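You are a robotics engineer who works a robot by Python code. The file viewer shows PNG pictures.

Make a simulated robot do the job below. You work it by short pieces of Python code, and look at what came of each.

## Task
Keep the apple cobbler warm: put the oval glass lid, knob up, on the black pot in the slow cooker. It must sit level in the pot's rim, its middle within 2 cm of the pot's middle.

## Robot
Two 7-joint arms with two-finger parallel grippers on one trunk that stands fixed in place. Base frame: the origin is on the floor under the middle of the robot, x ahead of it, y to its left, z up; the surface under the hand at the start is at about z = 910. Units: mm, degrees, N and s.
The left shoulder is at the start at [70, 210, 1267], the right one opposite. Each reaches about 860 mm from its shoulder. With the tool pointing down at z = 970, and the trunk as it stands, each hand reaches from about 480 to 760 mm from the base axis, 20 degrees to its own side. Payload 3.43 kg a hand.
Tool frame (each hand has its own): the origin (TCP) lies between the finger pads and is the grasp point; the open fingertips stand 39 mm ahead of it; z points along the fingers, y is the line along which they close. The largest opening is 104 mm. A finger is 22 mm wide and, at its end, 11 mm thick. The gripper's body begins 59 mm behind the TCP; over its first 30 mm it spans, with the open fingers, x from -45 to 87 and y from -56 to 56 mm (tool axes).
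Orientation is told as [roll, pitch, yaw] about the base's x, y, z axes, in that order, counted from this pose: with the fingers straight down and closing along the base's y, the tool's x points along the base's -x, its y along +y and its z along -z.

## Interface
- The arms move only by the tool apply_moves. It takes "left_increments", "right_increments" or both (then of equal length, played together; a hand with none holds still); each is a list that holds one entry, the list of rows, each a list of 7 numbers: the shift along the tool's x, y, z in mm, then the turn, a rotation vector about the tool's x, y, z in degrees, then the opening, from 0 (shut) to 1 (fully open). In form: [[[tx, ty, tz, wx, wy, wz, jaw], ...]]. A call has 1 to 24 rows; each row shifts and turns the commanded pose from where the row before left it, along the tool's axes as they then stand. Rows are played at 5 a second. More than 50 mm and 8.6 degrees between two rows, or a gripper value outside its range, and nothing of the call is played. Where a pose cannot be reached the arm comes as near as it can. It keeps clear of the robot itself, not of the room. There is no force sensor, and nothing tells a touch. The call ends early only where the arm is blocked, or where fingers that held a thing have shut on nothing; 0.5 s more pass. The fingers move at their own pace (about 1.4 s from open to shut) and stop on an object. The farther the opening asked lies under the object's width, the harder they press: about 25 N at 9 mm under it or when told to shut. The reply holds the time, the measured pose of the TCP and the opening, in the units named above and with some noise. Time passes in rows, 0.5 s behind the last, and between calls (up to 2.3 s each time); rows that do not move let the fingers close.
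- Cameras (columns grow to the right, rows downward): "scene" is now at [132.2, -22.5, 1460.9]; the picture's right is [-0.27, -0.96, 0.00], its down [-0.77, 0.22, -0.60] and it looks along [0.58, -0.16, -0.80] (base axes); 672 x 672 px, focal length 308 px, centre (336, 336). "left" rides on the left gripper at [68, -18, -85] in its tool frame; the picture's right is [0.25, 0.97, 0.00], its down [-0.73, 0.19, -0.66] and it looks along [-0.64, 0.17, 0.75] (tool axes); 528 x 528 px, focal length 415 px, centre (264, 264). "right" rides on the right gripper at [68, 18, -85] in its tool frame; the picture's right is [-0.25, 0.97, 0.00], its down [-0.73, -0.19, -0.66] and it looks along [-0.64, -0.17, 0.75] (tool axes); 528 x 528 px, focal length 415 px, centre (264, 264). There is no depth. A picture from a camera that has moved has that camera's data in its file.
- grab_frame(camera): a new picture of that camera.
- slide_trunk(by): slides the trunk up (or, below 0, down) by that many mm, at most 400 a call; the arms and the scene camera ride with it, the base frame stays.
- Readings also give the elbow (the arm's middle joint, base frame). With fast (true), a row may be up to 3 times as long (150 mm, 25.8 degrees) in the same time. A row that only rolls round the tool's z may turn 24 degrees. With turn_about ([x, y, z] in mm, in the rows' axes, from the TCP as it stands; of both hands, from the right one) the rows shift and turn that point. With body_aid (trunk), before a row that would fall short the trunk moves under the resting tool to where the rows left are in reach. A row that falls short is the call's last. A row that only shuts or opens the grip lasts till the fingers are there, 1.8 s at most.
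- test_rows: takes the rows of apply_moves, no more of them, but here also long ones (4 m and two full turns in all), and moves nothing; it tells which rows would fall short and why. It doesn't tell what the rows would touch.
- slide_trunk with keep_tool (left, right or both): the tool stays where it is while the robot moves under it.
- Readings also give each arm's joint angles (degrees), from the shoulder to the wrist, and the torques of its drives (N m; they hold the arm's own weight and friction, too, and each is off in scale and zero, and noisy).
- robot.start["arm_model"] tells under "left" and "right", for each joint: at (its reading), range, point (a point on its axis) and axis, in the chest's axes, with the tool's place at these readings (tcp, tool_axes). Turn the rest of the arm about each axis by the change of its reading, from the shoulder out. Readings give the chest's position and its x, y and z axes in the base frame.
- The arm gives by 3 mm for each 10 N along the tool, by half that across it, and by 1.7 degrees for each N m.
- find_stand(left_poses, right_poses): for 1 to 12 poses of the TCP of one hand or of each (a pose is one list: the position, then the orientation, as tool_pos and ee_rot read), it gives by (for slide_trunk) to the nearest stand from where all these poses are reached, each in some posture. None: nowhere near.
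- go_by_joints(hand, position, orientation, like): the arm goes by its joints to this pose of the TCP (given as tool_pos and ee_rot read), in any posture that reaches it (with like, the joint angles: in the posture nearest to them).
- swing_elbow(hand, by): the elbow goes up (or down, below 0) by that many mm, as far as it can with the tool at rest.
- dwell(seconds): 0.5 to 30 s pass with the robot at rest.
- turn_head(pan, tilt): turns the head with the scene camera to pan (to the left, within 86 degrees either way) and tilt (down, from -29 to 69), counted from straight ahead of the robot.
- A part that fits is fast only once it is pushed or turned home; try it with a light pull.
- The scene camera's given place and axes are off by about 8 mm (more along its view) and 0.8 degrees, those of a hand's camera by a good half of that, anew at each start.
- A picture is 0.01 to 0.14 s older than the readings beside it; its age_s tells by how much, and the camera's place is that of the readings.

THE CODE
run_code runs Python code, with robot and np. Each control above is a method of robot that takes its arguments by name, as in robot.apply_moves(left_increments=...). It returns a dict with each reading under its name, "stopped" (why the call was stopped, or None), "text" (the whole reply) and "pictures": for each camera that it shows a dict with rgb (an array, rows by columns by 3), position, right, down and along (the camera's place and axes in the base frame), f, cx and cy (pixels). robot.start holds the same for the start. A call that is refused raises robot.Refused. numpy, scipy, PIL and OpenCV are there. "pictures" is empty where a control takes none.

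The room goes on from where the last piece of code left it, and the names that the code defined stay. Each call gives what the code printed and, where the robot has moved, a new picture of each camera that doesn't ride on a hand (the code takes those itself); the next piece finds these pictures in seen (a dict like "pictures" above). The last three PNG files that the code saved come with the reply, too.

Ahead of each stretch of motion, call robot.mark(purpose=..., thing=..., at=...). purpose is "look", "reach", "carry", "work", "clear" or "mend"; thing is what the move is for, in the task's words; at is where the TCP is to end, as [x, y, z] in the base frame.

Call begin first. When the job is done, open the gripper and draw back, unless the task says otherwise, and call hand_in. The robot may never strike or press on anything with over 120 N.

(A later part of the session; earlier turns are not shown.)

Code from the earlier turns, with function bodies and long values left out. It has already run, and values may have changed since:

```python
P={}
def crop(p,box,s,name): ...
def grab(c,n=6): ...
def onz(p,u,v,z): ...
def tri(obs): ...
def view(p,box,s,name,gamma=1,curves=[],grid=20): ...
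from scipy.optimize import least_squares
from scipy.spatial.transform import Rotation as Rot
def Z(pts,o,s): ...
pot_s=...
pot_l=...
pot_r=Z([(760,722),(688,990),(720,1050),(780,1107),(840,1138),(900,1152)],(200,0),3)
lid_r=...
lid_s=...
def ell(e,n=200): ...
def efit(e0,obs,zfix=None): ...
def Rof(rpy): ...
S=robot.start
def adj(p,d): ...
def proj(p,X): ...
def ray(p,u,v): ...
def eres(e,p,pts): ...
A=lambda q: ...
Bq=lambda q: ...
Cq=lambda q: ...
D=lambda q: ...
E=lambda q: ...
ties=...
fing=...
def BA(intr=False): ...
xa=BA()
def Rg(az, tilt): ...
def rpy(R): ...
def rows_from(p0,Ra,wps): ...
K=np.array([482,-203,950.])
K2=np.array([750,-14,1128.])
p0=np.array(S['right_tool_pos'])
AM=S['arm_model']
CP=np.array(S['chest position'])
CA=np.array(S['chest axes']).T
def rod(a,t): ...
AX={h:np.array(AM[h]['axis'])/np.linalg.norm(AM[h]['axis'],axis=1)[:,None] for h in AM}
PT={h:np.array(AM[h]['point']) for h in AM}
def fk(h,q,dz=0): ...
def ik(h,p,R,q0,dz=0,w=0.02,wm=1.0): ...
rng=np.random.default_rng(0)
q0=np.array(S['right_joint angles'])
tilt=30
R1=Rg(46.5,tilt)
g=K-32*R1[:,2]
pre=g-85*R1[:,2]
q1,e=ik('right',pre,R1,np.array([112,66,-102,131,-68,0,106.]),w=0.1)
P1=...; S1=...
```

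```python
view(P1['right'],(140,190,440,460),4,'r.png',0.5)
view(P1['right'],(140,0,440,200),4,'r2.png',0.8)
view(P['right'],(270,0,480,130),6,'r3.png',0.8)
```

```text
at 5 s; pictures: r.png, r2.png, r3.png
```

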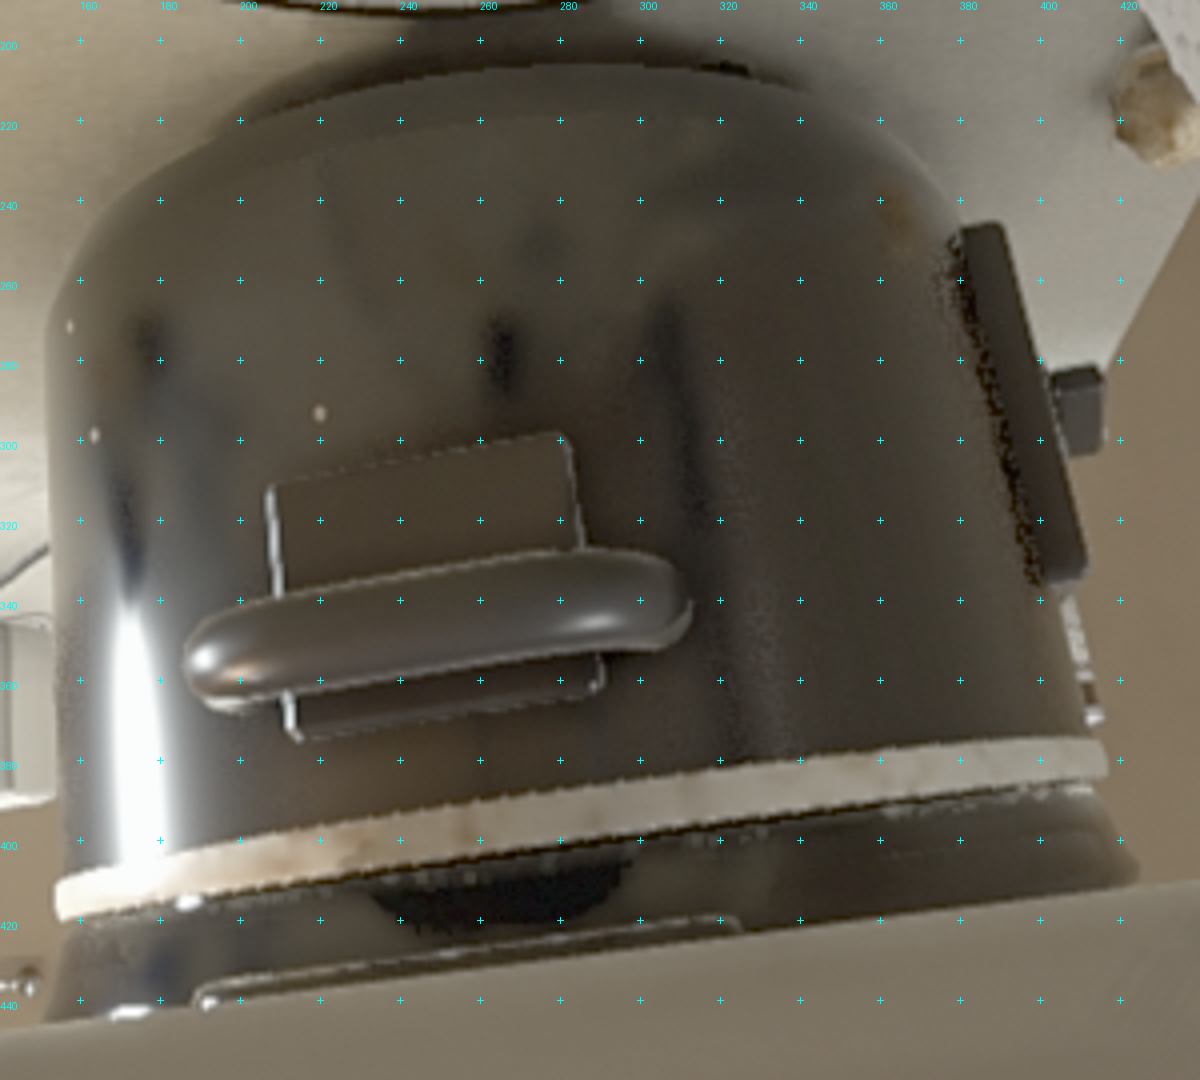

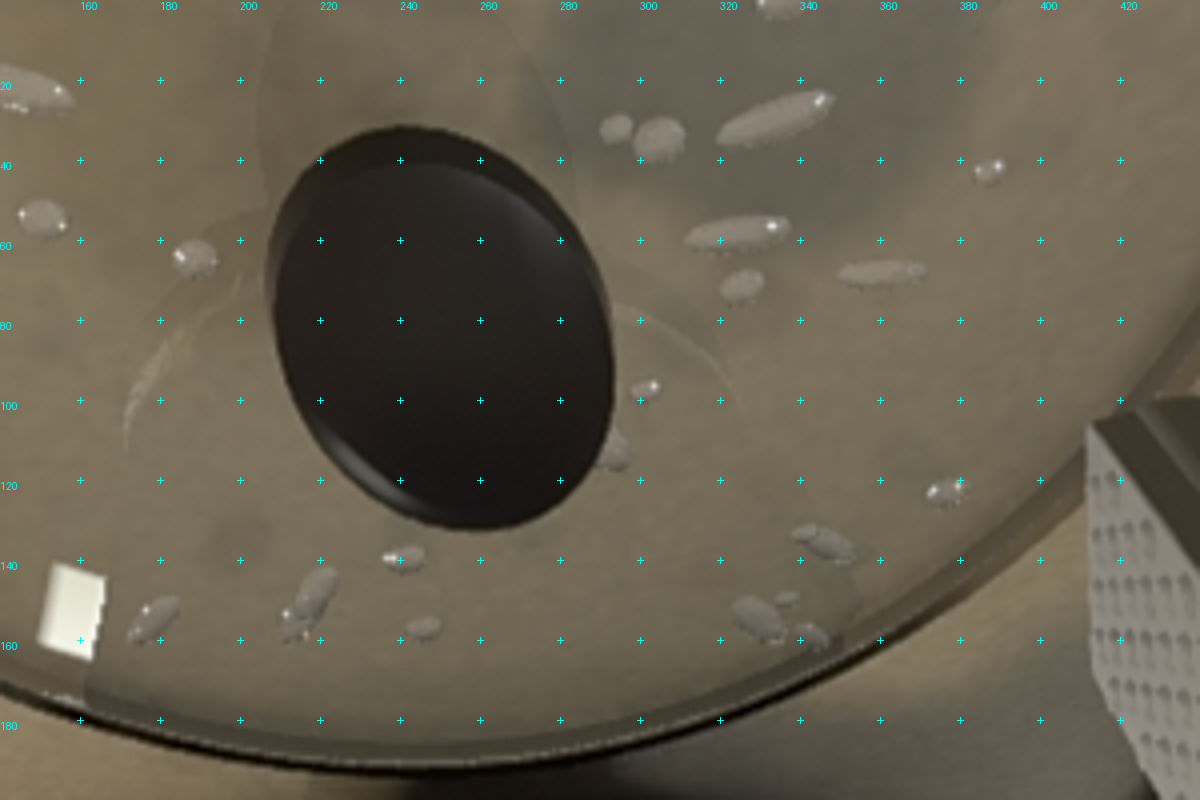

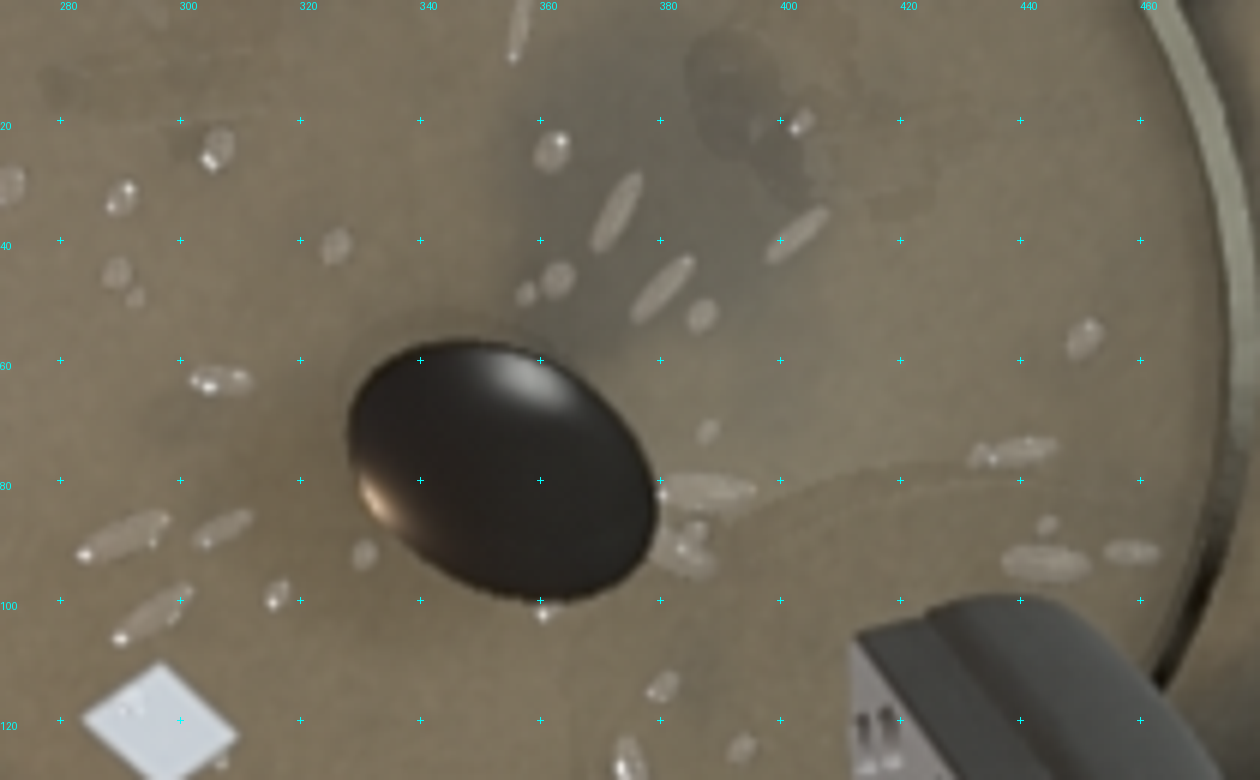

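```python
F=lambda q:Z(q,(140,0),4);G=lambda q:Z(q,(270,0),6);H=lambda q:Z(q,(295,285),7);I=lambda q:Z(q,(140,190),4)
dr=[((659,139),(558,279),(565,455)),((617,129),(526,293),None),((775,118),(617,212),(536,488)),((737,233),(663,289),(497,452)),((742,287),(703,315),(468,440)),((881,273),(797,234),(417,481)),((988,172),(802,122),(430,536)),((946,491),(1085,338),(211,442)),((645,390),(708,431),(448,381)),((759,619),(1046,563),(193,331)),((195,258),(364,554),None),((42,218),(277,595),None)]
T=[dict(t) for i,(t,_) in enumerate(ties) if i!=12]
T[7]['r1']=I((1000,224))
for a,b,c in dr:
    t={'r1':F(a),'right':G(b)}
    if c:t['scene']=H(c)
    T.append(t)
band={'r1':I([(150,858),(300,828),(500,797),(700,770),(900,745),(1050,737)]),'scene':Cq([(180,503),(240,562),(330,610),(430,643),(530,660),(640,665),(750,656),(850,633),(950,594),(1030,548)]),'left':D([(285,315),(400,400),(500,490),(580,590),(650,700),(695,810),(714,900)])}
bandtan={'r1':I([(56,900),(1106,760)])}
rim_in={'scene':Cq([(300,488),(400,528),(500,548),(600,558),(700,555),(800,535),(900,497)]),'left':D([(185,442),(300,525),(400,610),(480,700),(540,785)])}
rim_out={'scene':pot_s,'left':pot_l,'right':pot_r[1:]}
lidp={'scene':lid_s,'right':lid_r,'r1':np.r_[F([(0,697),(150,748),(300,775),(450,780),(600,759),(750,712),(900,637),(1050,520)]),Z([(0,165),(100,250),(200,313),(900,165),(960,80),(1003,0)],(0,0),2)]}
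knob={'r1':F([(405,124),(480,143),(550,198),(598,280),(615,370),(597,460),(545,513),(475,531),(400,515),(330,458),(280,365),(266,280),(283,195),(335,143)]),'right':G([(465,339),(540,352),(610,400),(658,490),(640,560),(545,603),(460,583),(385,525),(347,440),(385,365)]),'scene':H([(487,318),(510,285),(555,274),(640,297),(682,335),(692,372),(660,402),(510,358)])}
def rays(p,pts):
    pts=np.atleast_2d(pts);x0=(pts[:,0]-p['cx'])/p['f'];y0=(pts[:,1]-p['cy'])/p['f'];x,y=x0,y0
    for i in range(6):
        s=1+p.get('k1',0)*(x*x+y*y);x,y=x0/s,y0/s
    d=p['along']+np.outer(x,p['right'])+np.outer(y,p['down']);return d/np.linalg.norm(d,axis=1)[:,None]
def tres(e,r,p,pts):   # silhouette of a tube of radius r (r<0: inner side), px
    X=ell(e,721)[:-1];c=proj(p,X);i=((c[None]-pts[:,None])**2).sum(2).argmin(1)
    t=c[(i+1)%720]-c[i-1];t/=np.linalg.norm(t,axis=1)[:,None];n=np.c_[t[:,1],-t[:,0]]
    n*=np.sign(((c[i]-proj(p,e[:3]))*n).sum(1))[:,None]
    return ((pts-c[i])*n).sum(1)-r*p['f']/((X[i]-p['position'])@p['along'])
def kres(c,ax,th,p,pts):
    M=np.diag(1/np.array(ax))@Rot.from_euler('z',-th,degrees=True).as_matrix()
    o=M@(p['position']-c);d=rays(p,pts)@M.T;d/=np.linalg.norm(d,axis=1)[:,None]
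    return (np.linalg.norm(np.cross(o,d),axis=1)-1)*ax[1]*p['f']/np.linalg.norm(p['position']-c)
V={'scene':(P['scene'],0),'left':(P['left'],1),'right':(P['right'],2),'r1':(P1['right'],2),'s1':(P1['scene'],0)}
fing2=[(S,*f) for f in fing]+[(S1,'right',-1,-1,'s1',Z((685,390),(295,230),6)),(S1,'right',1,-1,'s1',Z((735,433),(295,230),6))]
def BA2(intr=False):
    X0=[tri([(adj(V[c][0],xa[8*V[c][1]:][:8]),*uv) for c,uv in t.items()])[0] for t in T]
    x0=np.r_[xa[:24],748,-14,1104,175,135,44,5, 481,-202,915,156,122,46.5,2.5, 11,52,39, 950,27,20,8, 1070,175,135,np.zeros(12),np.ravel(X0)]
    def cams(x):
        Q={c:adj(p,x[8*i:8*i+8]) for c,(p,i) in V.items()}
        Q['right']=adj(Q['right'],x[48:54]);Q['r1']=adj(Q['r1'],x[54:60]);return Q
    def f(x,show=False):
        Q=cams(x)
        si=[2,5] if intr else [.01,.01]
        r={'cam':np.r_[x[:8]/np.r_[6,6,12,.6,.6,.6,si],x[8:16]/np.r_[3.5,3.5,7,.4,.4,.4,si],x[16:24]/np.r_[3.5,3.5,7,.4,.4,.4,si],x[48:60]/np.tile([.7,.7,.7,.12,.12,.12],2)]}
        e1=x[24:30];r1=x[30];e2=x[31:37];r2=x[37];g=x[38:41];X=x[60:].reshape(-1,3)
        r['pri']=np.r_[(g-[11,52,39])/[1,1,2],(e2[2]-914)/6,(r2-2.5)/.7,(r1-5)/2,(X[13][2]-e2[2]+4)/3,(X[0][2]-e2[2]-3)/5,(X[1][2]-e2[2]-3)/5]
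        for c,pts in rim_out.items(): r['ro'+c]=tres(e1,r1,Q[c],pts)/.7
        for c,pts in rim_in.items(): r['ri'+c]=tres(e1,-r1,Q[c],pts)/1.
        for c,pts in lidp.items(): r['lid'+c]=tres(e2,r2,Q[c],pts)/.8
        for c,pts in knob.items(): r['k'+c]=kres(np.r_[e2[:2],x[41]],x[42:45],e2[5],Q[c],pts)/.7
        eb=np.r_[e1[:2],x[45:48],e1[5]]
        for c,pts in band.items():
            if c=='r1':
                Xe=ell(eb,721);Xe=Xe[230:490];cc=proj(Q[c],Xe);o=np.argsort(cc[:,0]);r['b'+c]=(np.interp(pts[:,0],cc[o,0],cc[o,1])-pts[:,1])/.8
            else: r['b'+c]=tres(eb,0,Q[c],pts)/.8
        for c,pts in bandtan.items(): r['bt'+c]=kres(eb[:3],[eb[3],eb[4],1e4],eb[5],Q[c],pts)/.6
        r['t']=np.concatenate([(proj(Q[c],Xi)-uv)/.6 for t,Xi in zip(T,X) for c,uv in t.items()])
        r['f']=np.concatenate([(proj(Q[c],np.array(s[h+'_tool_pos'])+Rof(s[h+'_ee_rot'])@(g*[sx,sy,1]))-uv)/1.2 for s,h,sx,sy,c,uv in fing2])
        if show: print({k:round(float(np.sqrt(np.mean(v**2))),2) for k,v in r.items()})
        return np.concatenate(list(r.values()))
    s=least_squares(lambda d:f(x0+d-100),np.full(len(x0),100.),diff_step=1e-4,max_nfev=25)
    x=x0+s.x-100; sd=np.sqrt(np.diag(np.linalg.inv(s.jac.T@s.jac)));f(x,True)
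    np.set_printoptions(precision=1)
    print('cost',s.cost,len(s.fun)-len(x));print(x[:24].reshape(3,8));print('pot',x[24:31],sd[24:31]);print('lid',x[31:38],sd[31:38]);print('fing',x[38:41],'knob',x[41:45],'band',x[45:48],x[48:60]);X=x[60:].reshape(-1,3);print(X[[0,1,6,7,8,9,13]]);print(np.c_[np.linalg.norm(X[14:,:2]-x[31:33],axis=1),X[14:,2]].T)
    return x,cams(x)
x2,Q2=BA2();x3,Q3=BA2(True)
```

```text
{'cam': 0.73, 'pri': 0.54, 'roscene': 0.54, 'roleft': 1.02, 'roright': 1.08, 'riscene': 1.19, 'rileft': 1.45, 'lidscene': 1.19, 'lidright': 0.92, 'lidr1': 1.38, 'kr1': 0.6, 'kright': 0.58, 'kscene': 0.56, 'br1': 0.71, 'bscene': 0.62, 'bleft': 0.85, 'btr1': 1.18, 't': 0.35, 'f': 0.5}
cost 92.56229086927135 221
[[-4.2  6.5 22.   0.3 -0.3 -0.1 -0.   0. ]
 [ 1.3  2.7 14.3  0.1  0.2 -0.3  0.   0. ]
 [ 3.8 -1.1  4.5 -0.4  0.2 -0.2 -0.   0. ]]
pot [ 745.8  -12.5 1106.3  172.4  131.2   44.8    5.8] [0.7 0.6 1.4 0.9 0.5 0.6 0.2]
lid [ 483.9 -204.2  914.4  156.6  123.9   47.     1.5] [0.8 0.6 1.5 0.8 0.7 0.4 0.6]
fing [10.5 52.2 39.7] knob [946.3  31.8  19.3   8.9] band [1074.   170.7  136.9] [ 0.6  0.4 -0.7  0.   0.1 -0.1 -0.4 -0.4  0.8 -0.1 -0.   0. ]
[[1161.   258.3  916.8]
 [1416.1  252.6  917.7]
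 [ 693.   125.9 1033.8]
 [ 609.6   43.9  946. ]
 [ 622.    60.5 1002.7]
 [ 674.   112.3 1002.2]
 [ 855.6 -245.2  911.2]]
[[ 29.2  26.2  42.1  37.9  41.6  61.   70.1 111.   40.4 117.7  28.6  45.8]
 [929.8 931.  928.6 929.  928.8 926.4 924.9 919.1 929.4 919.6 930.  927.9]]
{'cam': 0.8, 'pri': 0.47, 'roscene': 0.51, 'roleft': 0.98, 'roright': 0.94, 'riscene': 1.17, 'rileft': 1.48, 'lidscene': 1.04, 'lidright': 0.98, 'lidr1': 1.19, 'kr1': 0.57, 'kright': 0.49, 'kscene': 0.64, 'br1': 0.78, 'bscene': 0.6, 'bleft': 0.84, 'btr1': 0.83, 't': 0.33, 'f': 0.47}
cost 85.15237485566438 221
[[-4.3  6.2 24.9  0.3 -0.3 -0.1 -1.   0.1]
 [ 0.9  2.5 14.4 -0.1  0.4 -0.2 -0.7  0.5]
 [ 4.4 -1.2  5.8 -0.5  0.1 -0.2 -1.6  1.6]]
pot [ 746.   -12.4 1107.7  172.9  131.7   44.3    5.8] [1.3 0.8 1.6 0.9 0.5 0.7 0.2]
lid [ 482.9 -204.3  915.4  156.7  123.4   46.8    1.8] [1.  0.6 1.6 0.9 0.9 0.4 0.6]
fing [10.5 52.3 39.5] knob [947.6  31.8  19.3   7.7] band [1075.9  171.6  137.7] [ 0.3  0.4 -0.8  0.1  0.  -0.1 -0.2 -0.4  0.8 -0.1 -0.   0. ]
[[1165.3  260.5  918.2]
 [1424.1  255.2  919.2]
 [ 692.4  126.3 1035.7]
 [ 609.1   44.7  947.6]
 [ 621.7   61.  1004.1]
 [ 673.4  112.8 1004.1]
 [ 856.5 -245.2  912.8]]
[[ 29.1  26.1  41.9  38.   41.7  61.   69.9 111.3  40.7 118.3  28.4  45.5]
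 [931.1 932.4 930.  930.1 929.9 927.5 926.3 920.  930.2 920.2 931.5 929.9]]
at 5 s; pictures: none, as the robot has not moved
```

```python
from scipy.spatial.transform import Slerp
K=np.array([483.4,-204.2,946.8]);R1=Rg(46.9,30)
cur=S1
def pose(s=None):
    s=s or cur;return np.array(s['right_tool_pos']),Rof(s['right_ee_rot'])
def play(wps):
    global cur
    p,R=pose();r=robot.apply_moves(right_increments=[rows_from(p,R,wps)]);cur=r
    print({k:r[k] for k in('stopped','time','right_tool_pos','right_ee_rot','right_finger_gap','right_joint angles','right_joint torques','chest position')});return r
def line(q,Rq,n,j,j0=None,ease=True):
    p,R=pose();sl=Slerp([0,1],Rot.from_matrix([R,Rq]));out=[]
    for i in range(1,n+1):
        s=i/n;s=(0.5*s+0.5*(3*s*s-2*s**3)) if ease else s
        out.append((p+(q-p)*s,sl(min(s,1)).as_matrix(),j if j0 is None else j0+(j-j0)*i/n))
    return out
xm=(x2+x3)/2
def cam(c,n=6): return adj(grab(c,n),xm[8*['scene','left','right'].index(c):][:8])
robot.mark(purpose='reach',thing='knob of the oval glass lid',at=[float(v) for v in K-R1@[3,0,48]])
S2=play(line(K-R1@[3,0,74],R1,5,56/104))
P2={c:cam(c) for c in('scene','right')}
view(P2['right'],(100,0,428,328),3,'r.png',0.7,[(proj(P2['right'],ell([*K,31.8,19.3,46.9],60)),'red')])
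view(P2['scene'],(345,280,445,380),10,'s.png',0.6)
```

```text
{'stopped': None, 'time': 6.6, 'right_tool_pos': [459.6, -230.2, 1010.3], 'right_ee_rot': [-0.5, -29.8, 47.5], 'right_finger_gap': 55.5, 'right_joint angles': [94.7, 65.1, -100.3, 128.4, -55.0, -10.2, 102.4], 'right_joint torques': [12.26, -1.66, 6.92, -0.24, 1.26, -0.21, 0.09], 'chest position': [4.7, -0.8, 1265.5]}
at 7 s; pictures: scene, r.png, s.png
```

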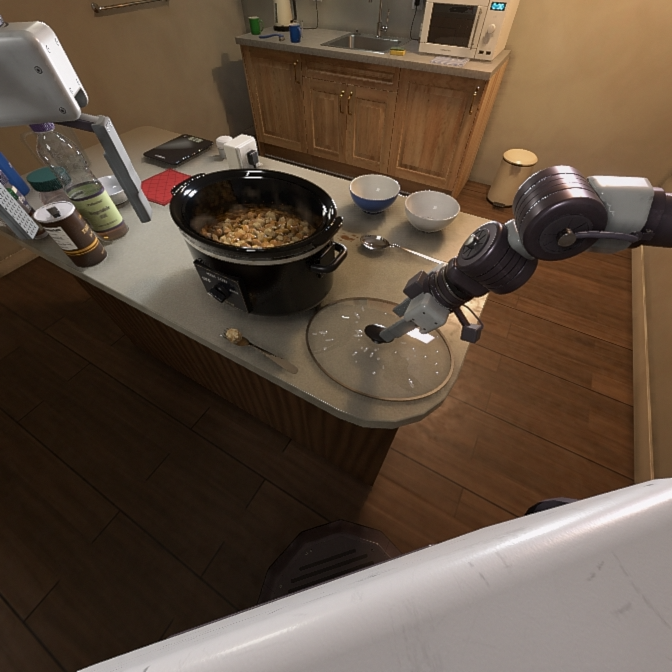

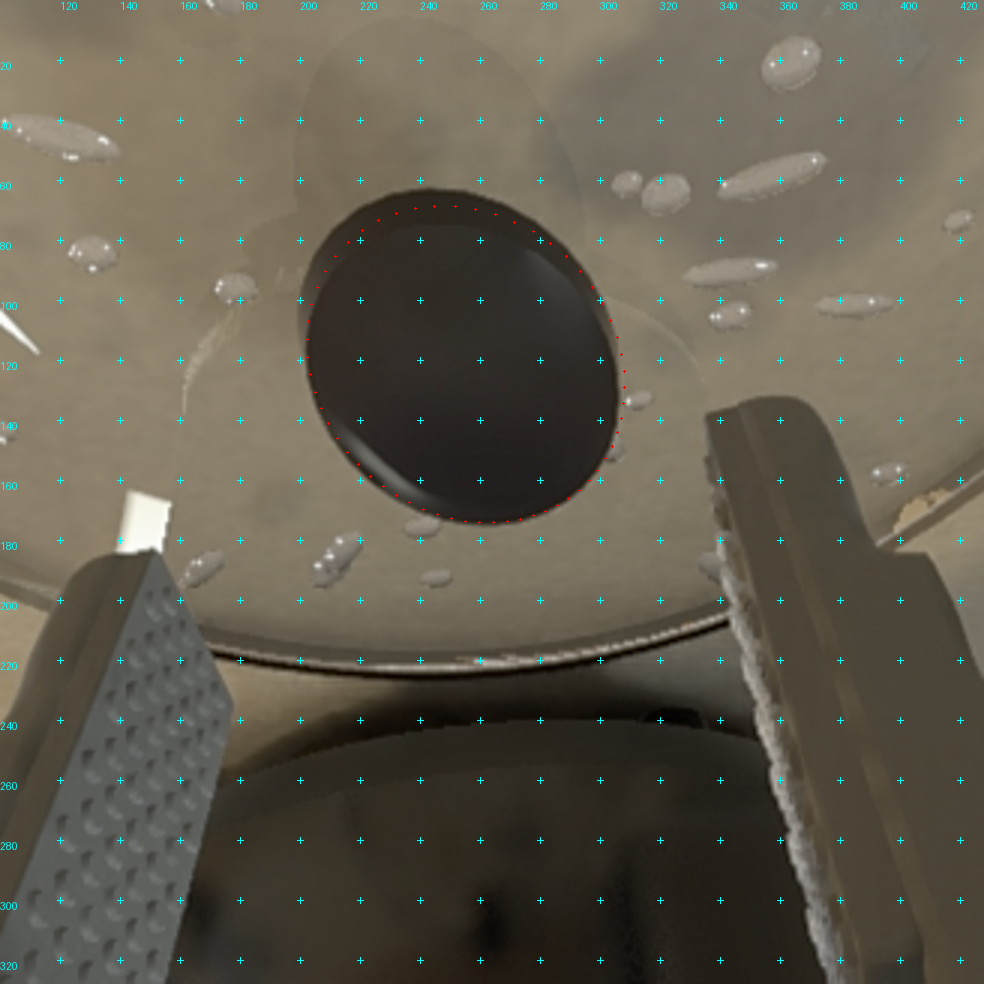

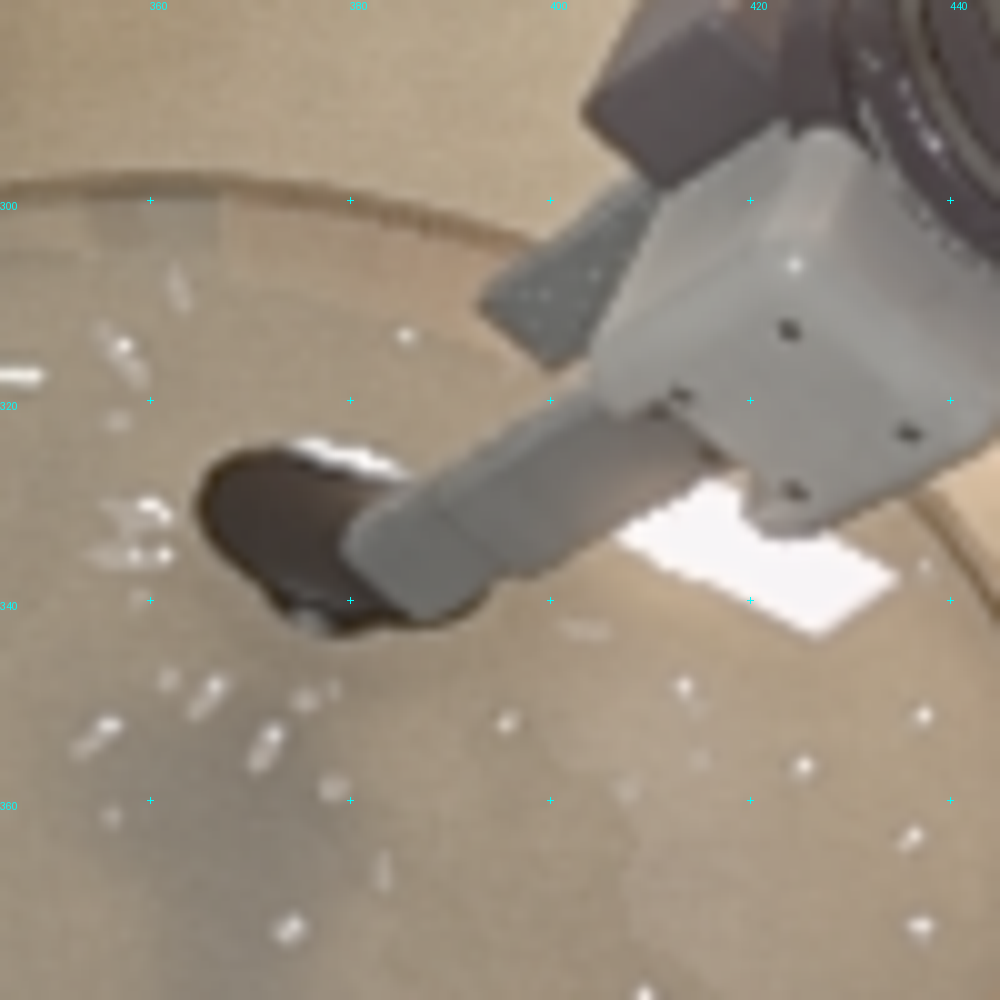

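```python
def intool(p,s,uv,x):
    t,R=pose(s);o=R.T@(p['position']-t);d=R.T@ray(p,*uv);return o+d*(x-o[0])/d[0]
J=lambda q:Z(q,(100,0),3)
pr1=adj(P1['right'],xm[16:24])
for uv,x in(((120.5,233.5),-10.5),((91.5,185.5),10.5),((412.3,106.3),10.5)): print('open',intool(pr1,S1,uv,x))
for uv,x in((J((234,707)),-10.5),(J((158,548)),10.5),(J((705,414)),10.5)): print('56',intool(P2['right'],S2,uv,x))
for uv,x in(((392.6,310.6),-10.5),((400.3,317.3),10.5)):
    t,R=pose(S2);p=P2['scene'];o=R.T@(p['position']-t);d=R.T@ray(p,*uv);print('scene',o+d*(-28-o[1])/d[1])
k2=J([(435,188),(510,205),(570,255),(607,325),(619,400),(600,468),(555,510),(490,525),(420,509),(355,463),(310,390),(298,320),(315,250),(365,204)])
s=least_squares(lambda c:kres(np.r_[c[:2],946.8],[31.8,19.3,8.3],c[2],P2['right'],k2),[483,-204,47]);print(s.x,s.fun)
s=least_squares(lambda c:kres(c[:3],[31.8,19.3,8.3],c[3],P2['right'],k2),[483,-204,947,47]);print(s.x,s.fun)
t,R=pose(S2);print(R.T@(s.x[:3]-t))
```

```text
open [-10.5 -53.7  41.3]
open [ 10.5 -53.3  40.9]
open [10.5 51.4 41.8]
56 [-10.5 -30.1  31.3]
56 [ 10.5 -29.8  31.4]
56 [10.5 26.6 32.4]
scene [-13.5 -28.   26.7]
scene [  7.  -28.   27.2]
[ 482.3 -205.8   48.8] [-0.3  0.4 -0.1 -1.2 -0.9  0.2  0.2 -0.4 -0.6 -0.4 -0.6 -0.4  0.1 -0.3]
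[ 483.  -205.3  946.1   48.8] [-0.   0.7  0.2 -0.9 -0.6  0.5  0.6  0.1 -0.2 -0.1 -0.3 -0.2  0.3 -0.1]
[ 2.2  0.3 72.7]
at 7 s; pictures: none, as the robot has not moved
```

```python
t,R=pose(S2);K=t+R@[2.0,1.4,72.5];print(K)
R1=Rg(47.3,30);g=K-R1@[2.3,0,19]
robot.mark(purpose='reach',thing='knob of the oval glass lid',at=[float(v) for v in g])
w=line(g,R1,6,56/104);w=[(a,b,56/104 if i<3 else 47/104) for i,(a,b,_) in enumerate(w)]
S3=play(w);print(g)
P3={c:cam(c) for c in('scene','right')}
view(P3['right'],(100,40,428,368),3,'r.png',0.6,[(proj(P3['right'],ell([483,-205.3,946.1,31.8,19.3,48],60)),'red')])
view(P3['scene'],(345,280,445,380),10,'s.png',0.6)
```

```text
[ 482.2 -204.4  946.4]
{'stopped': None, 'time': 8.2, 'right_tool_pos': [476.8, -207.6, 964.5], 'right_ee_rot': [-0.2, -30.2, 47.4], 'right_finger_gap': 46.3, 'right_joint angles': [88.6, 59.9, -103.5, 123.0, -47.7, -15.2, 98.5], 'right_joint torques': [13.64, 0.63, 6.95, 0.88, 1.25, -0.2, 0.02], 'chest position': [5.0, -0.6, 1265.0]}
[ 477.1 -209.9  964. ]
at 8 s; pictures: scene, r.png, s.png
```

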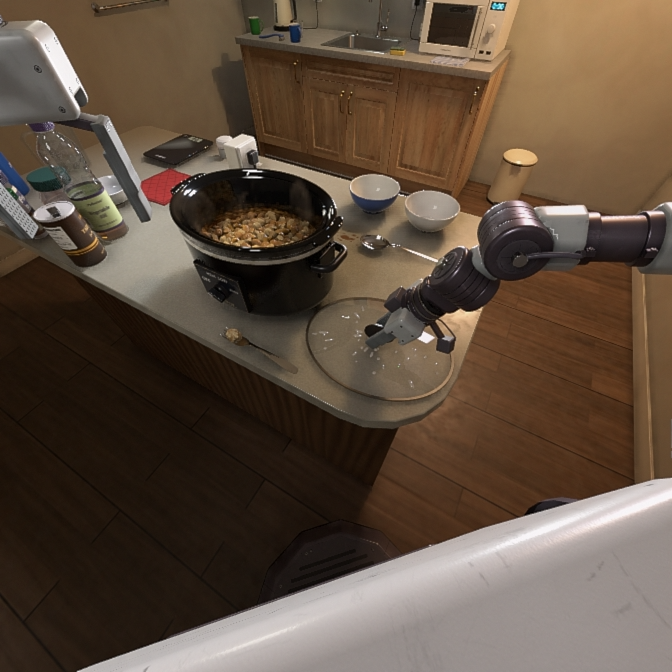

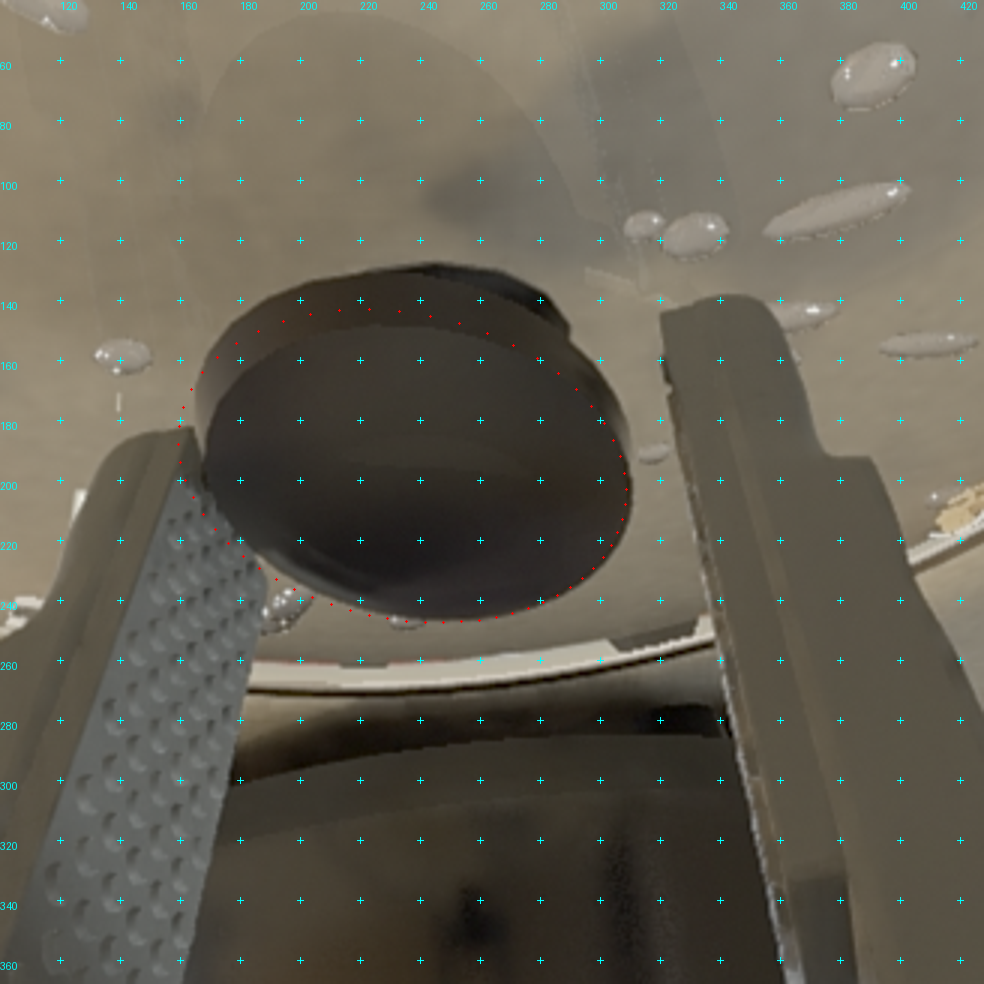

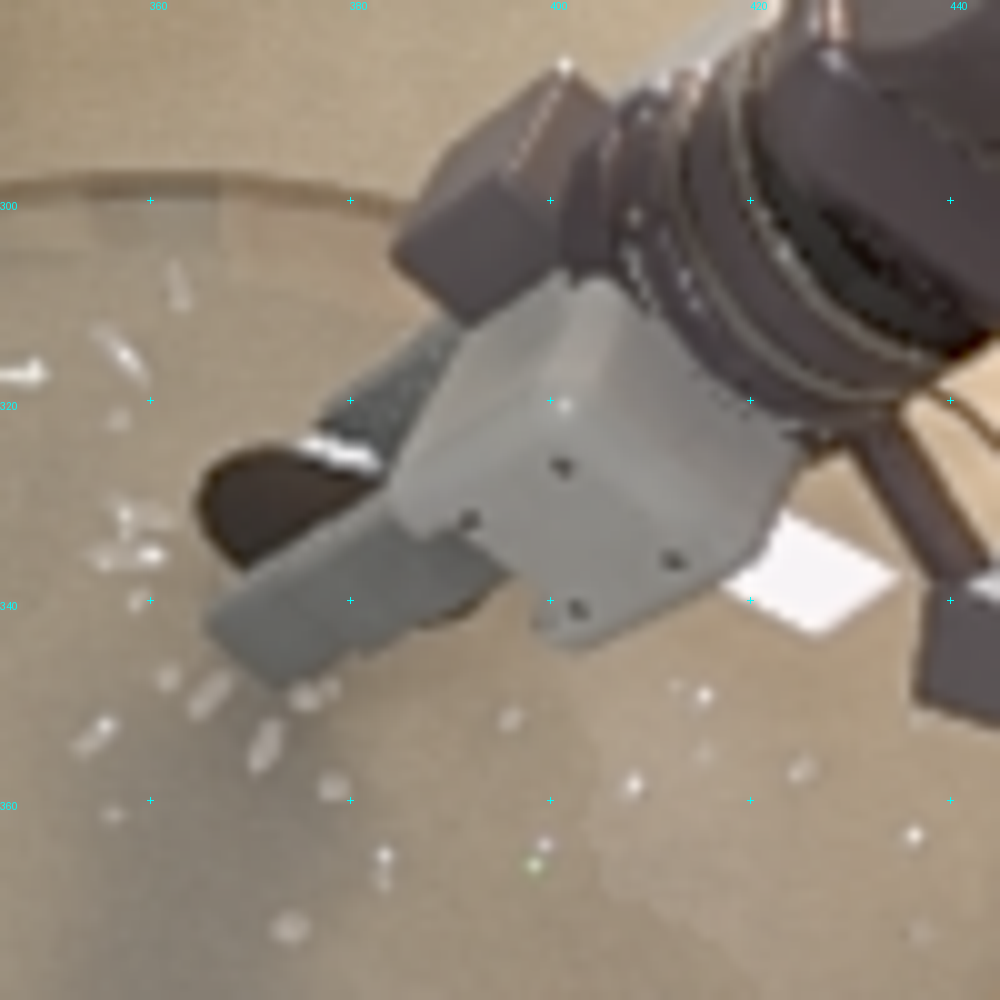

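```python
r=robot.apply_moves(right_increments=[[[0,-1.0,0.3,0,0,0,42/104],[0,0,0,0,0,0,0]]]);cur=S4=r;print(r['text'])
P4={c:cam(c) for c in('scene','right')}
view(P4['right'],(0,0,528,528),2,'r.png',0.6,grid=40)
```

```text
time: 8.9
left_tool_pos: [495.8, 157.3, 1285.6]
left_ee_rot: [0.2, 0.1, 0.1]
left_finger_gap: 103.9
left_joint angles: [142.1, 18.4, -120.4, 87.5, -84.4, 48.6, 148.0]
left_joint torques: [20.13, -1.29, 3.51, -7.24, -0.06, 0.06, 0.19]
left_elbow: [296.2, 299.0, 1529.5]
right_tool_pos: [477.9, -208.9, 964.1]
right_ee_rot: [-0.2, -30.2, 47.4]
right_finger_gap: 39.8
right_joint angles: [88.5, 60.0, -103.4, 122.9, -47.7, -15.0, 98.3]
right_joint torques: [14.12, -0.44, 7.23, 0.43, 1.29, -0.29, 0.18]
right_elbow: [271.7, -500.6, 1254.4]
right joints allow a turn about the tool's z of: [70.0, -270.0]
trunk travel left (down, up): [-761.0, 179.0]
chest position: [4.6, -0.8, 1265.0]
chest axes: [[1.0, 0.0, -0.0036], [0.0, 1.0, 0.001], [0.0036, -0.001, 1.0]]
head pan, tilt: [-15.6, 53.0]
at 9 s; pictures: scene, r.png
```

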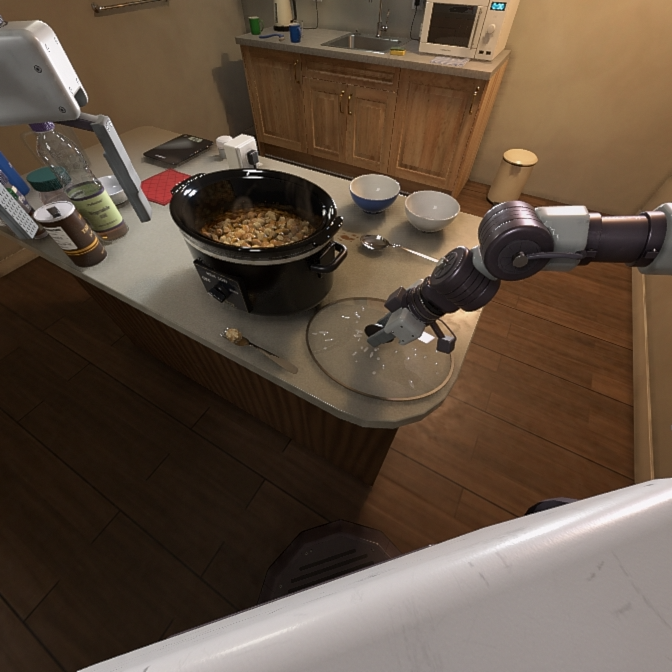

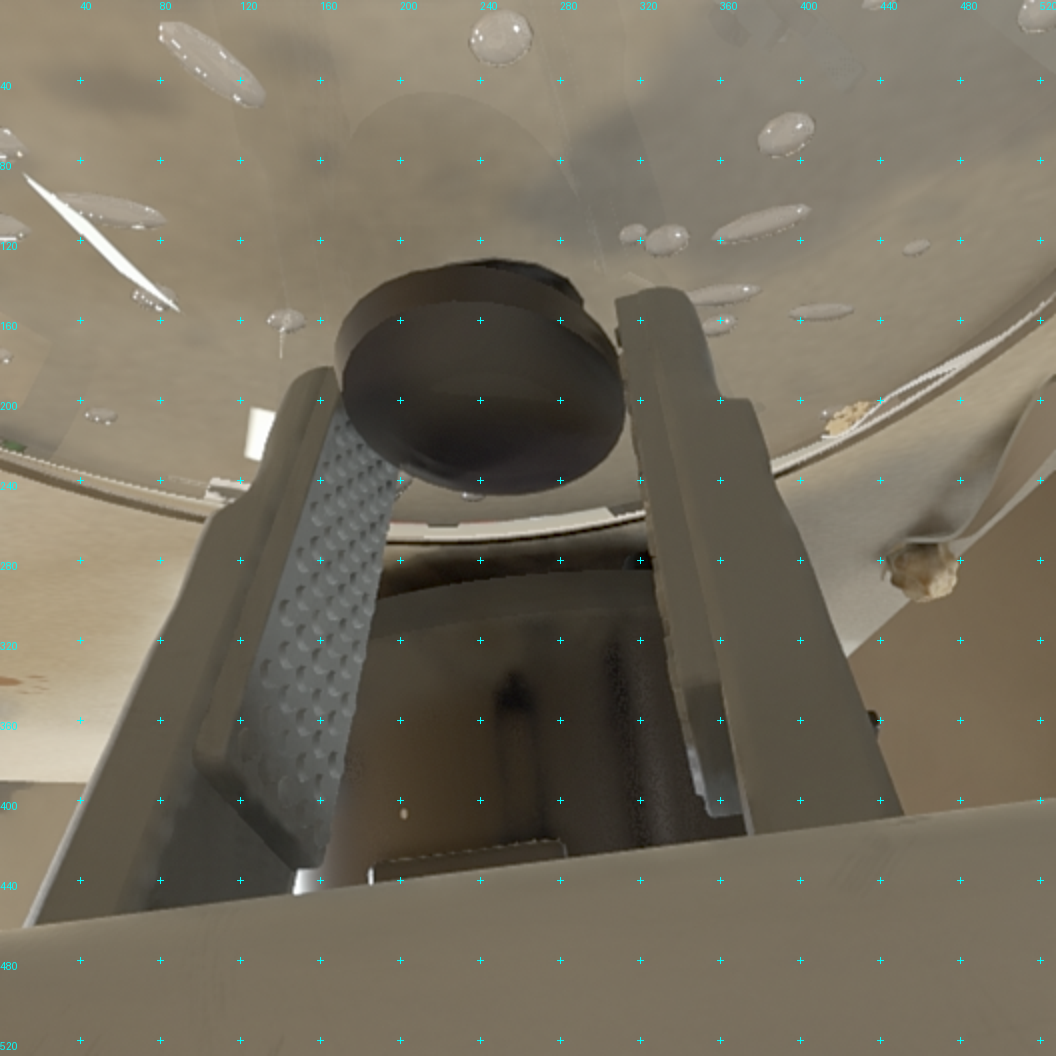

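```python
PC=np.array([746,-12.5,1107.]);pth=44.5;ua=np.array([np.cos(np.radians(pth)),np.sin(np.radians(pth)),0]);ub=np.array([-ua[1],ua[0],0]);uz=np.array([0,0,1.])
for a,b in(((336,260.5),(248,345)),):
    X,e=tri([(Q2['scene'],*a),(Q2['r1'],*b)]);print('handle',X,e,(X-PC)@ua,(X-PC)@ub)
for uv in((347,252),(326,273)):
    Y=onz(Q2['scene'],*uv,X[2]);print((Y-PC)@ua,(Y-PC)@ub)
for uv in((343,219),(320,244),(171,192),(203,173.5)):
    Y=onz(Q2['scene'],*uv,1108);print('ear',(Y-PC)@ua,(Y-PC)@ub)
g,Rgr=pose(S4);LC=np.array([483.0,-204.4,914.9]);print('lid',(LC-PC)@ua,(LC-PC)@ub)
lid_in_tool=Rgr.T@(LC-g);lidR_in_tool=Rgr.T@Rot.from_euler('z',47.1,degrees=True).as_matrix();print(lid_in_tool)
R2=Rot.from_euler('z',pth-47.1,degrees=True).as_matrix()@Rgr
g2=np.r_[PC[:2],1100]-R2@lid_in_tool;print(g2)
way=[g+ua*a+uz*h for a,h in[(-8,8),(-35,22),(-68,50),(-88,100),(-88,160),(-70,215),(-20,245)]]+[(g+g2)/2*[1,1,0]+uz*(g[2]+250),g2+uz*40,g2]
print(robot.test_rows(right_increments=[rows_from(g,Rgr,[(p,Rgr if i<6 else R2,0) for i,p in enumerate(way)])])['text'])
q=np.array(S4['right_joint angles'])
for p in way: q,e=ik('right',p,Rgr,q);print(p,q,round(e,1))
```

```text
handle [ 606.3 -146.4 1045.6] [array([-0.4,  0.9]), array([-1.6,  2.2])] -193.47970751494867 2.3802499417845264
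-198.662662088599 -34.321847294821
-194.62362641001766 40.66079595448573
ear -182.16332842689306 -45.21853465716629
ear -185.0573637447538 41.61609767510148
ear 178.5540134835482 47.51781154270973
ear 179.26590158167463 -45.27949420495236
lid -322.08935594669117 47.466375318173334
[18.9 -0.5 45.9]
[ 740.7  -16.8 1149.2]
every row is in reach
[ 472.2 -214.5  972.1] [  87.9   61.3 -101.   123.2  -49.6  -13.9   98. ] 0.0
[ 452.9 -233.4  986.1] [ 88.7  66.4 -99.  127.1 -52.1 -12.3  97.9] 0.0
[ 429.4 -256.6 1014.1] [ 92.3  72.8 -96.5 131.9 -56.5  -8.1  98.8] 0.0
[ 415.1 -270.6 1064.1] [101.   76.6 -93.4 135.5 -63.8   0.2 103.2] 0.0
[ 415.1 -270.6 1124.1] [113.1  75.2 -92.4 135.5 -70.1  10.1 108.8] 0.0
[ 428.  -258.  1179.1] [124.4  69.7 -95.2 131.6 -72.4  17.5 112.7] 0.0
[ 463.6 -222.9 1209.1] [128.3  60.  -99.3 124.3 -69.3  18.6 115.6] 0.0
[ 609.3 -112.8 1214.1] [ 120.6   31.7 -104.3   90.1  -61.2   18.4  109.3] 0.0
[ 740.7  -16.8 1189.2] [ 112.9   -1.5 -127.4   36.7  -45.7   44.   103.7] 0.1
[ 740.7  -16.8 1149.2] [ 108.8    0.4 -121.6   39.   -48.1   36.5  100.1] 0.0
at 9 s; pictures: scene
```

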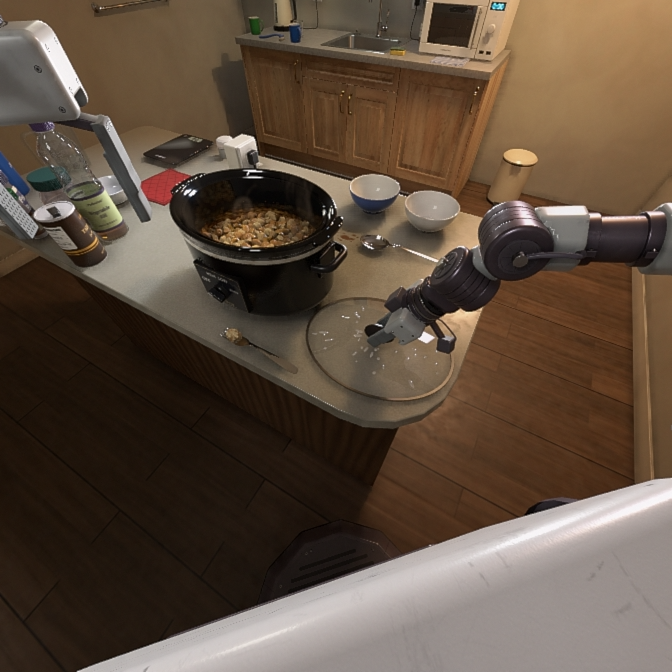

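```python
robot.mark(purpose='carry',thing='oval glass lid',at=[float(v) for v in g2])
S5=play([(g+ua*a+uz*h,Rgr,0) for a,h in[(0,3),(-3,9),(-12,17),(-24,27),(-36,40)]])
P5={c:cam(c) for c in('scene','right')}
view(P5['right'],(0,0,528,528),2,'r.png',0.6,grid=40)
def lidcurve(s,n=120):
    t,R=pose(s);return t+(lid_in_tool+ell([0,0,0,156.7,123.6,0],n)@lidR_in_tool.T)@R.T
view(P5['scene'],(300,270,500,430),6,'s.png',0.6,[(proj(P5['scene'],lidcurve(S5)),'red')])
```

```text
{'stopped': None, 'time': 10.4, 'right_tool_pos': [453.0, -236.2, 1004.5], 'right_ee_rot': [0.1, -30.1, 47.3], 'right_finger_gap': 39.8, 'right_joint angles': [94.1, 67.0, -100.9, 129.3, -53.8, -10.3, 101.0], 'right_joint torques': [14.43, -1.33, 8.73, 0.21, 2.2, -0.41, 0.01], 'chest position': [4.8, -1.4, 1265.0]}
at 10 s; pictures: scene, r.png, s.png
```

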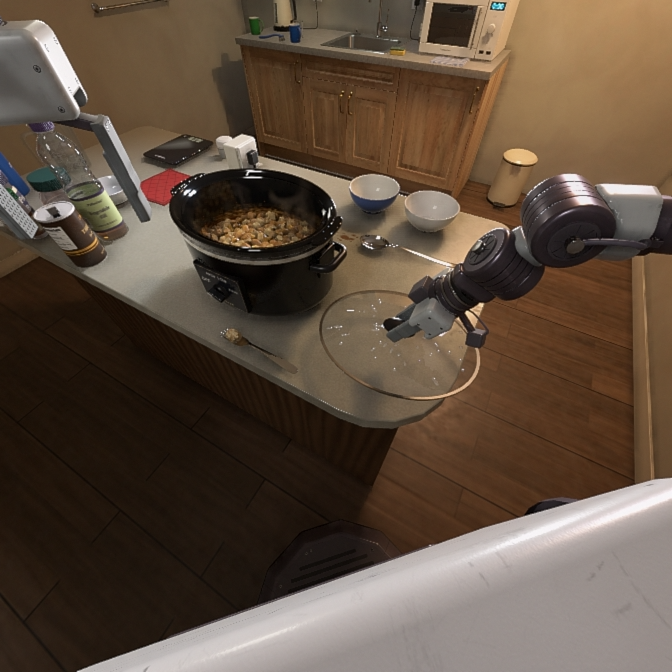

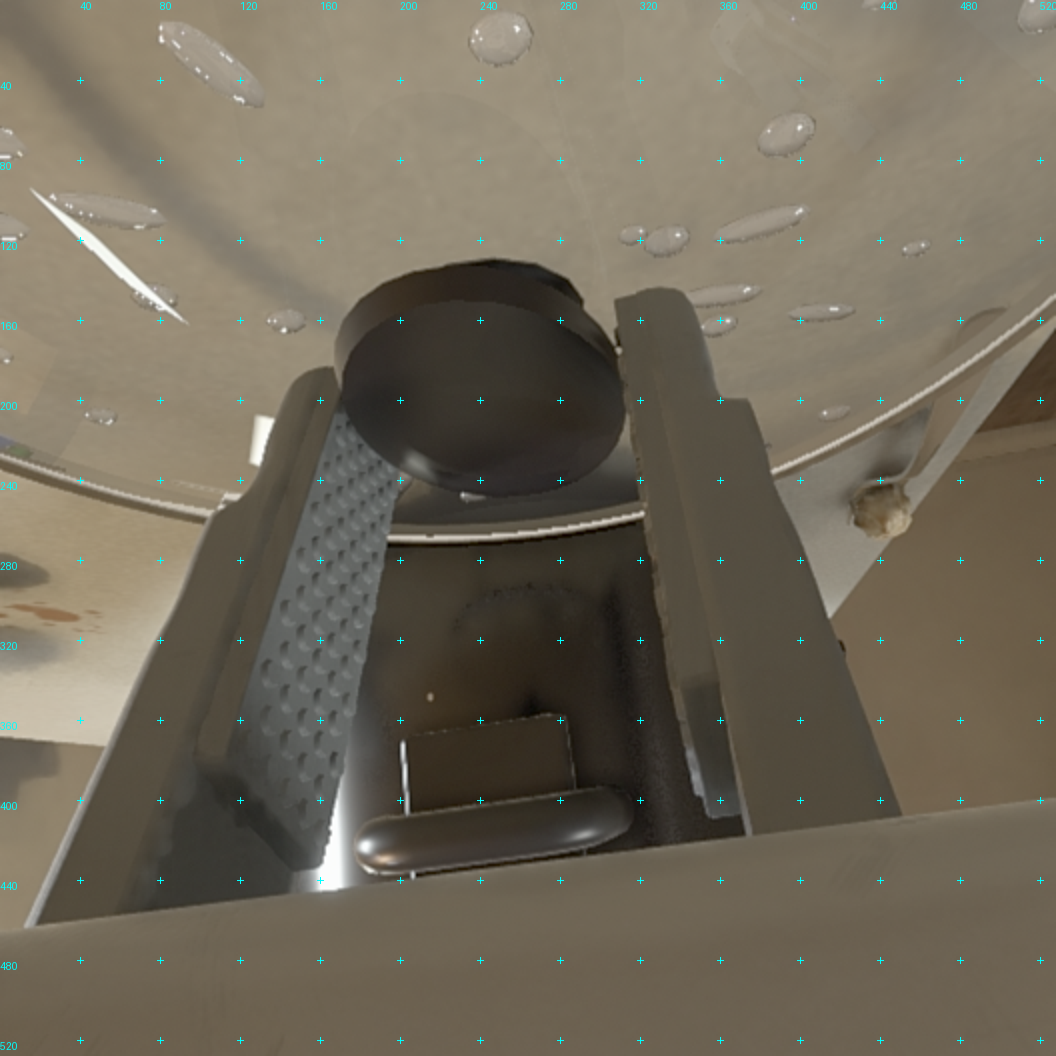

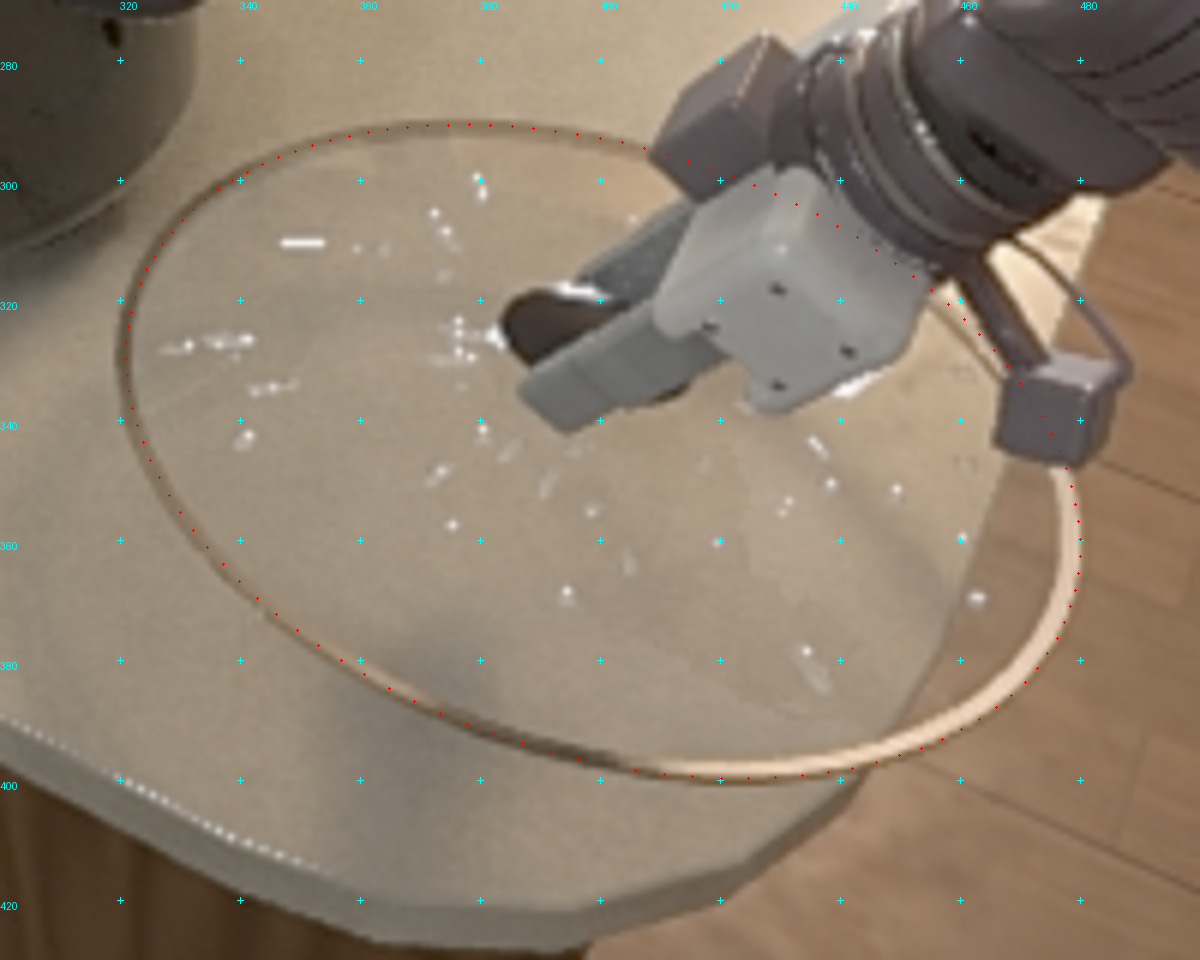

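```python
from scipy.interpolate import PchipInterpolator
p,R=pose()
end=g2+uz*32
ctrl=np.array([p]+[g+ua*a+uz*h for a,h in[(-62,80),(-72,130),(-66,185),(-35,228),(15,243)]]+[(g*0.35+g2*0.65)*[1,1,0]+uz*(g[2]+240),end])
sl=np.r_[0,np.cumsum(np.linalg.norm(np.diff(ctrl,axis=0),axis=1))];sp=PchipInterpolator(sl,ctrl)
v=np.minimum(1,np.minimum(np.arange(1,25)/4,np.arange(24,0,-1)/5));ss=np.cumsum(v)/v.sum()
sr=Slerp([0,1],Rot.from_matrix([R,R2]))
w=[(sp(s*sl[-1]),sr(min(s,1)).as_matrix(),0) for s in ss]
for a,b,_ in w:
    c=a+b@lid_in_tool;print(round((c-PC)@ua+159),round(c[2]),end=' | ')
tr=robot.test_rows(right_increments=[rows_from(p,R,w)])['text'];print(sl[-1],tr)
if 'every row' in tr:
    S6=play(w)
    P6={c:cam(c) for c in('scene','right','left')}
    potc=ell([*PC,172.6,131.5,pth],120)
    view(P6['right'],(0,0,528,528),2,'r.png',0.5,[(proj(P6['right'],potc),'lime')],grid=40)
    view(P6['scene'],(155,130,365,300),6,'s.png',0.55,[(proj(P6['scene'],lidcurve(S6)),'red'),(proj(P6['scene'],potc),'lime')])
    view(P6['left'],(0,120,264,440),4,'l.png',0.55,[(proj(P6['left'],lidcurve(S6)),'red'),(proj(P6['left'],potc),'lime')])
```

```text
-205 961 | -214 972 | -224 990 | -231 1017 | -235 1045 | -233 1073 | -229 1100 | -216 1126 | -196 1144 | -170 1155 | -142 1158 | -115 1158 | -87 1158 | -60 1157 | -32 1157 | -4 1156 | 23 1156 | 51 1155 | 78 1152 | 105 1146 | 127 1141 | 143 1136 | 154 1133 | 159 1132 | 571.4766143855875 every row is in reach
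{'stopped': None, 'time': 16.6, 'right_tool_pos': [741.0, -16.7, 1181.6], 'right_ee_rot': [-0.4, -30.0, 44.8], 'right_finger_gap': 39.8, 'right_joint angles': [110.4, -1.1, -113.7, 33.9, -59.3, 33.5, 94.0], 'right_joint torques': [28.1, 1.34, 4.08, -5.03, 2.03, 0.0, 0.03], 'chest position': [5.9, -0.2, 1266.9]}
at 17 s; pictures: scene, r.png, s.png, l.png
```

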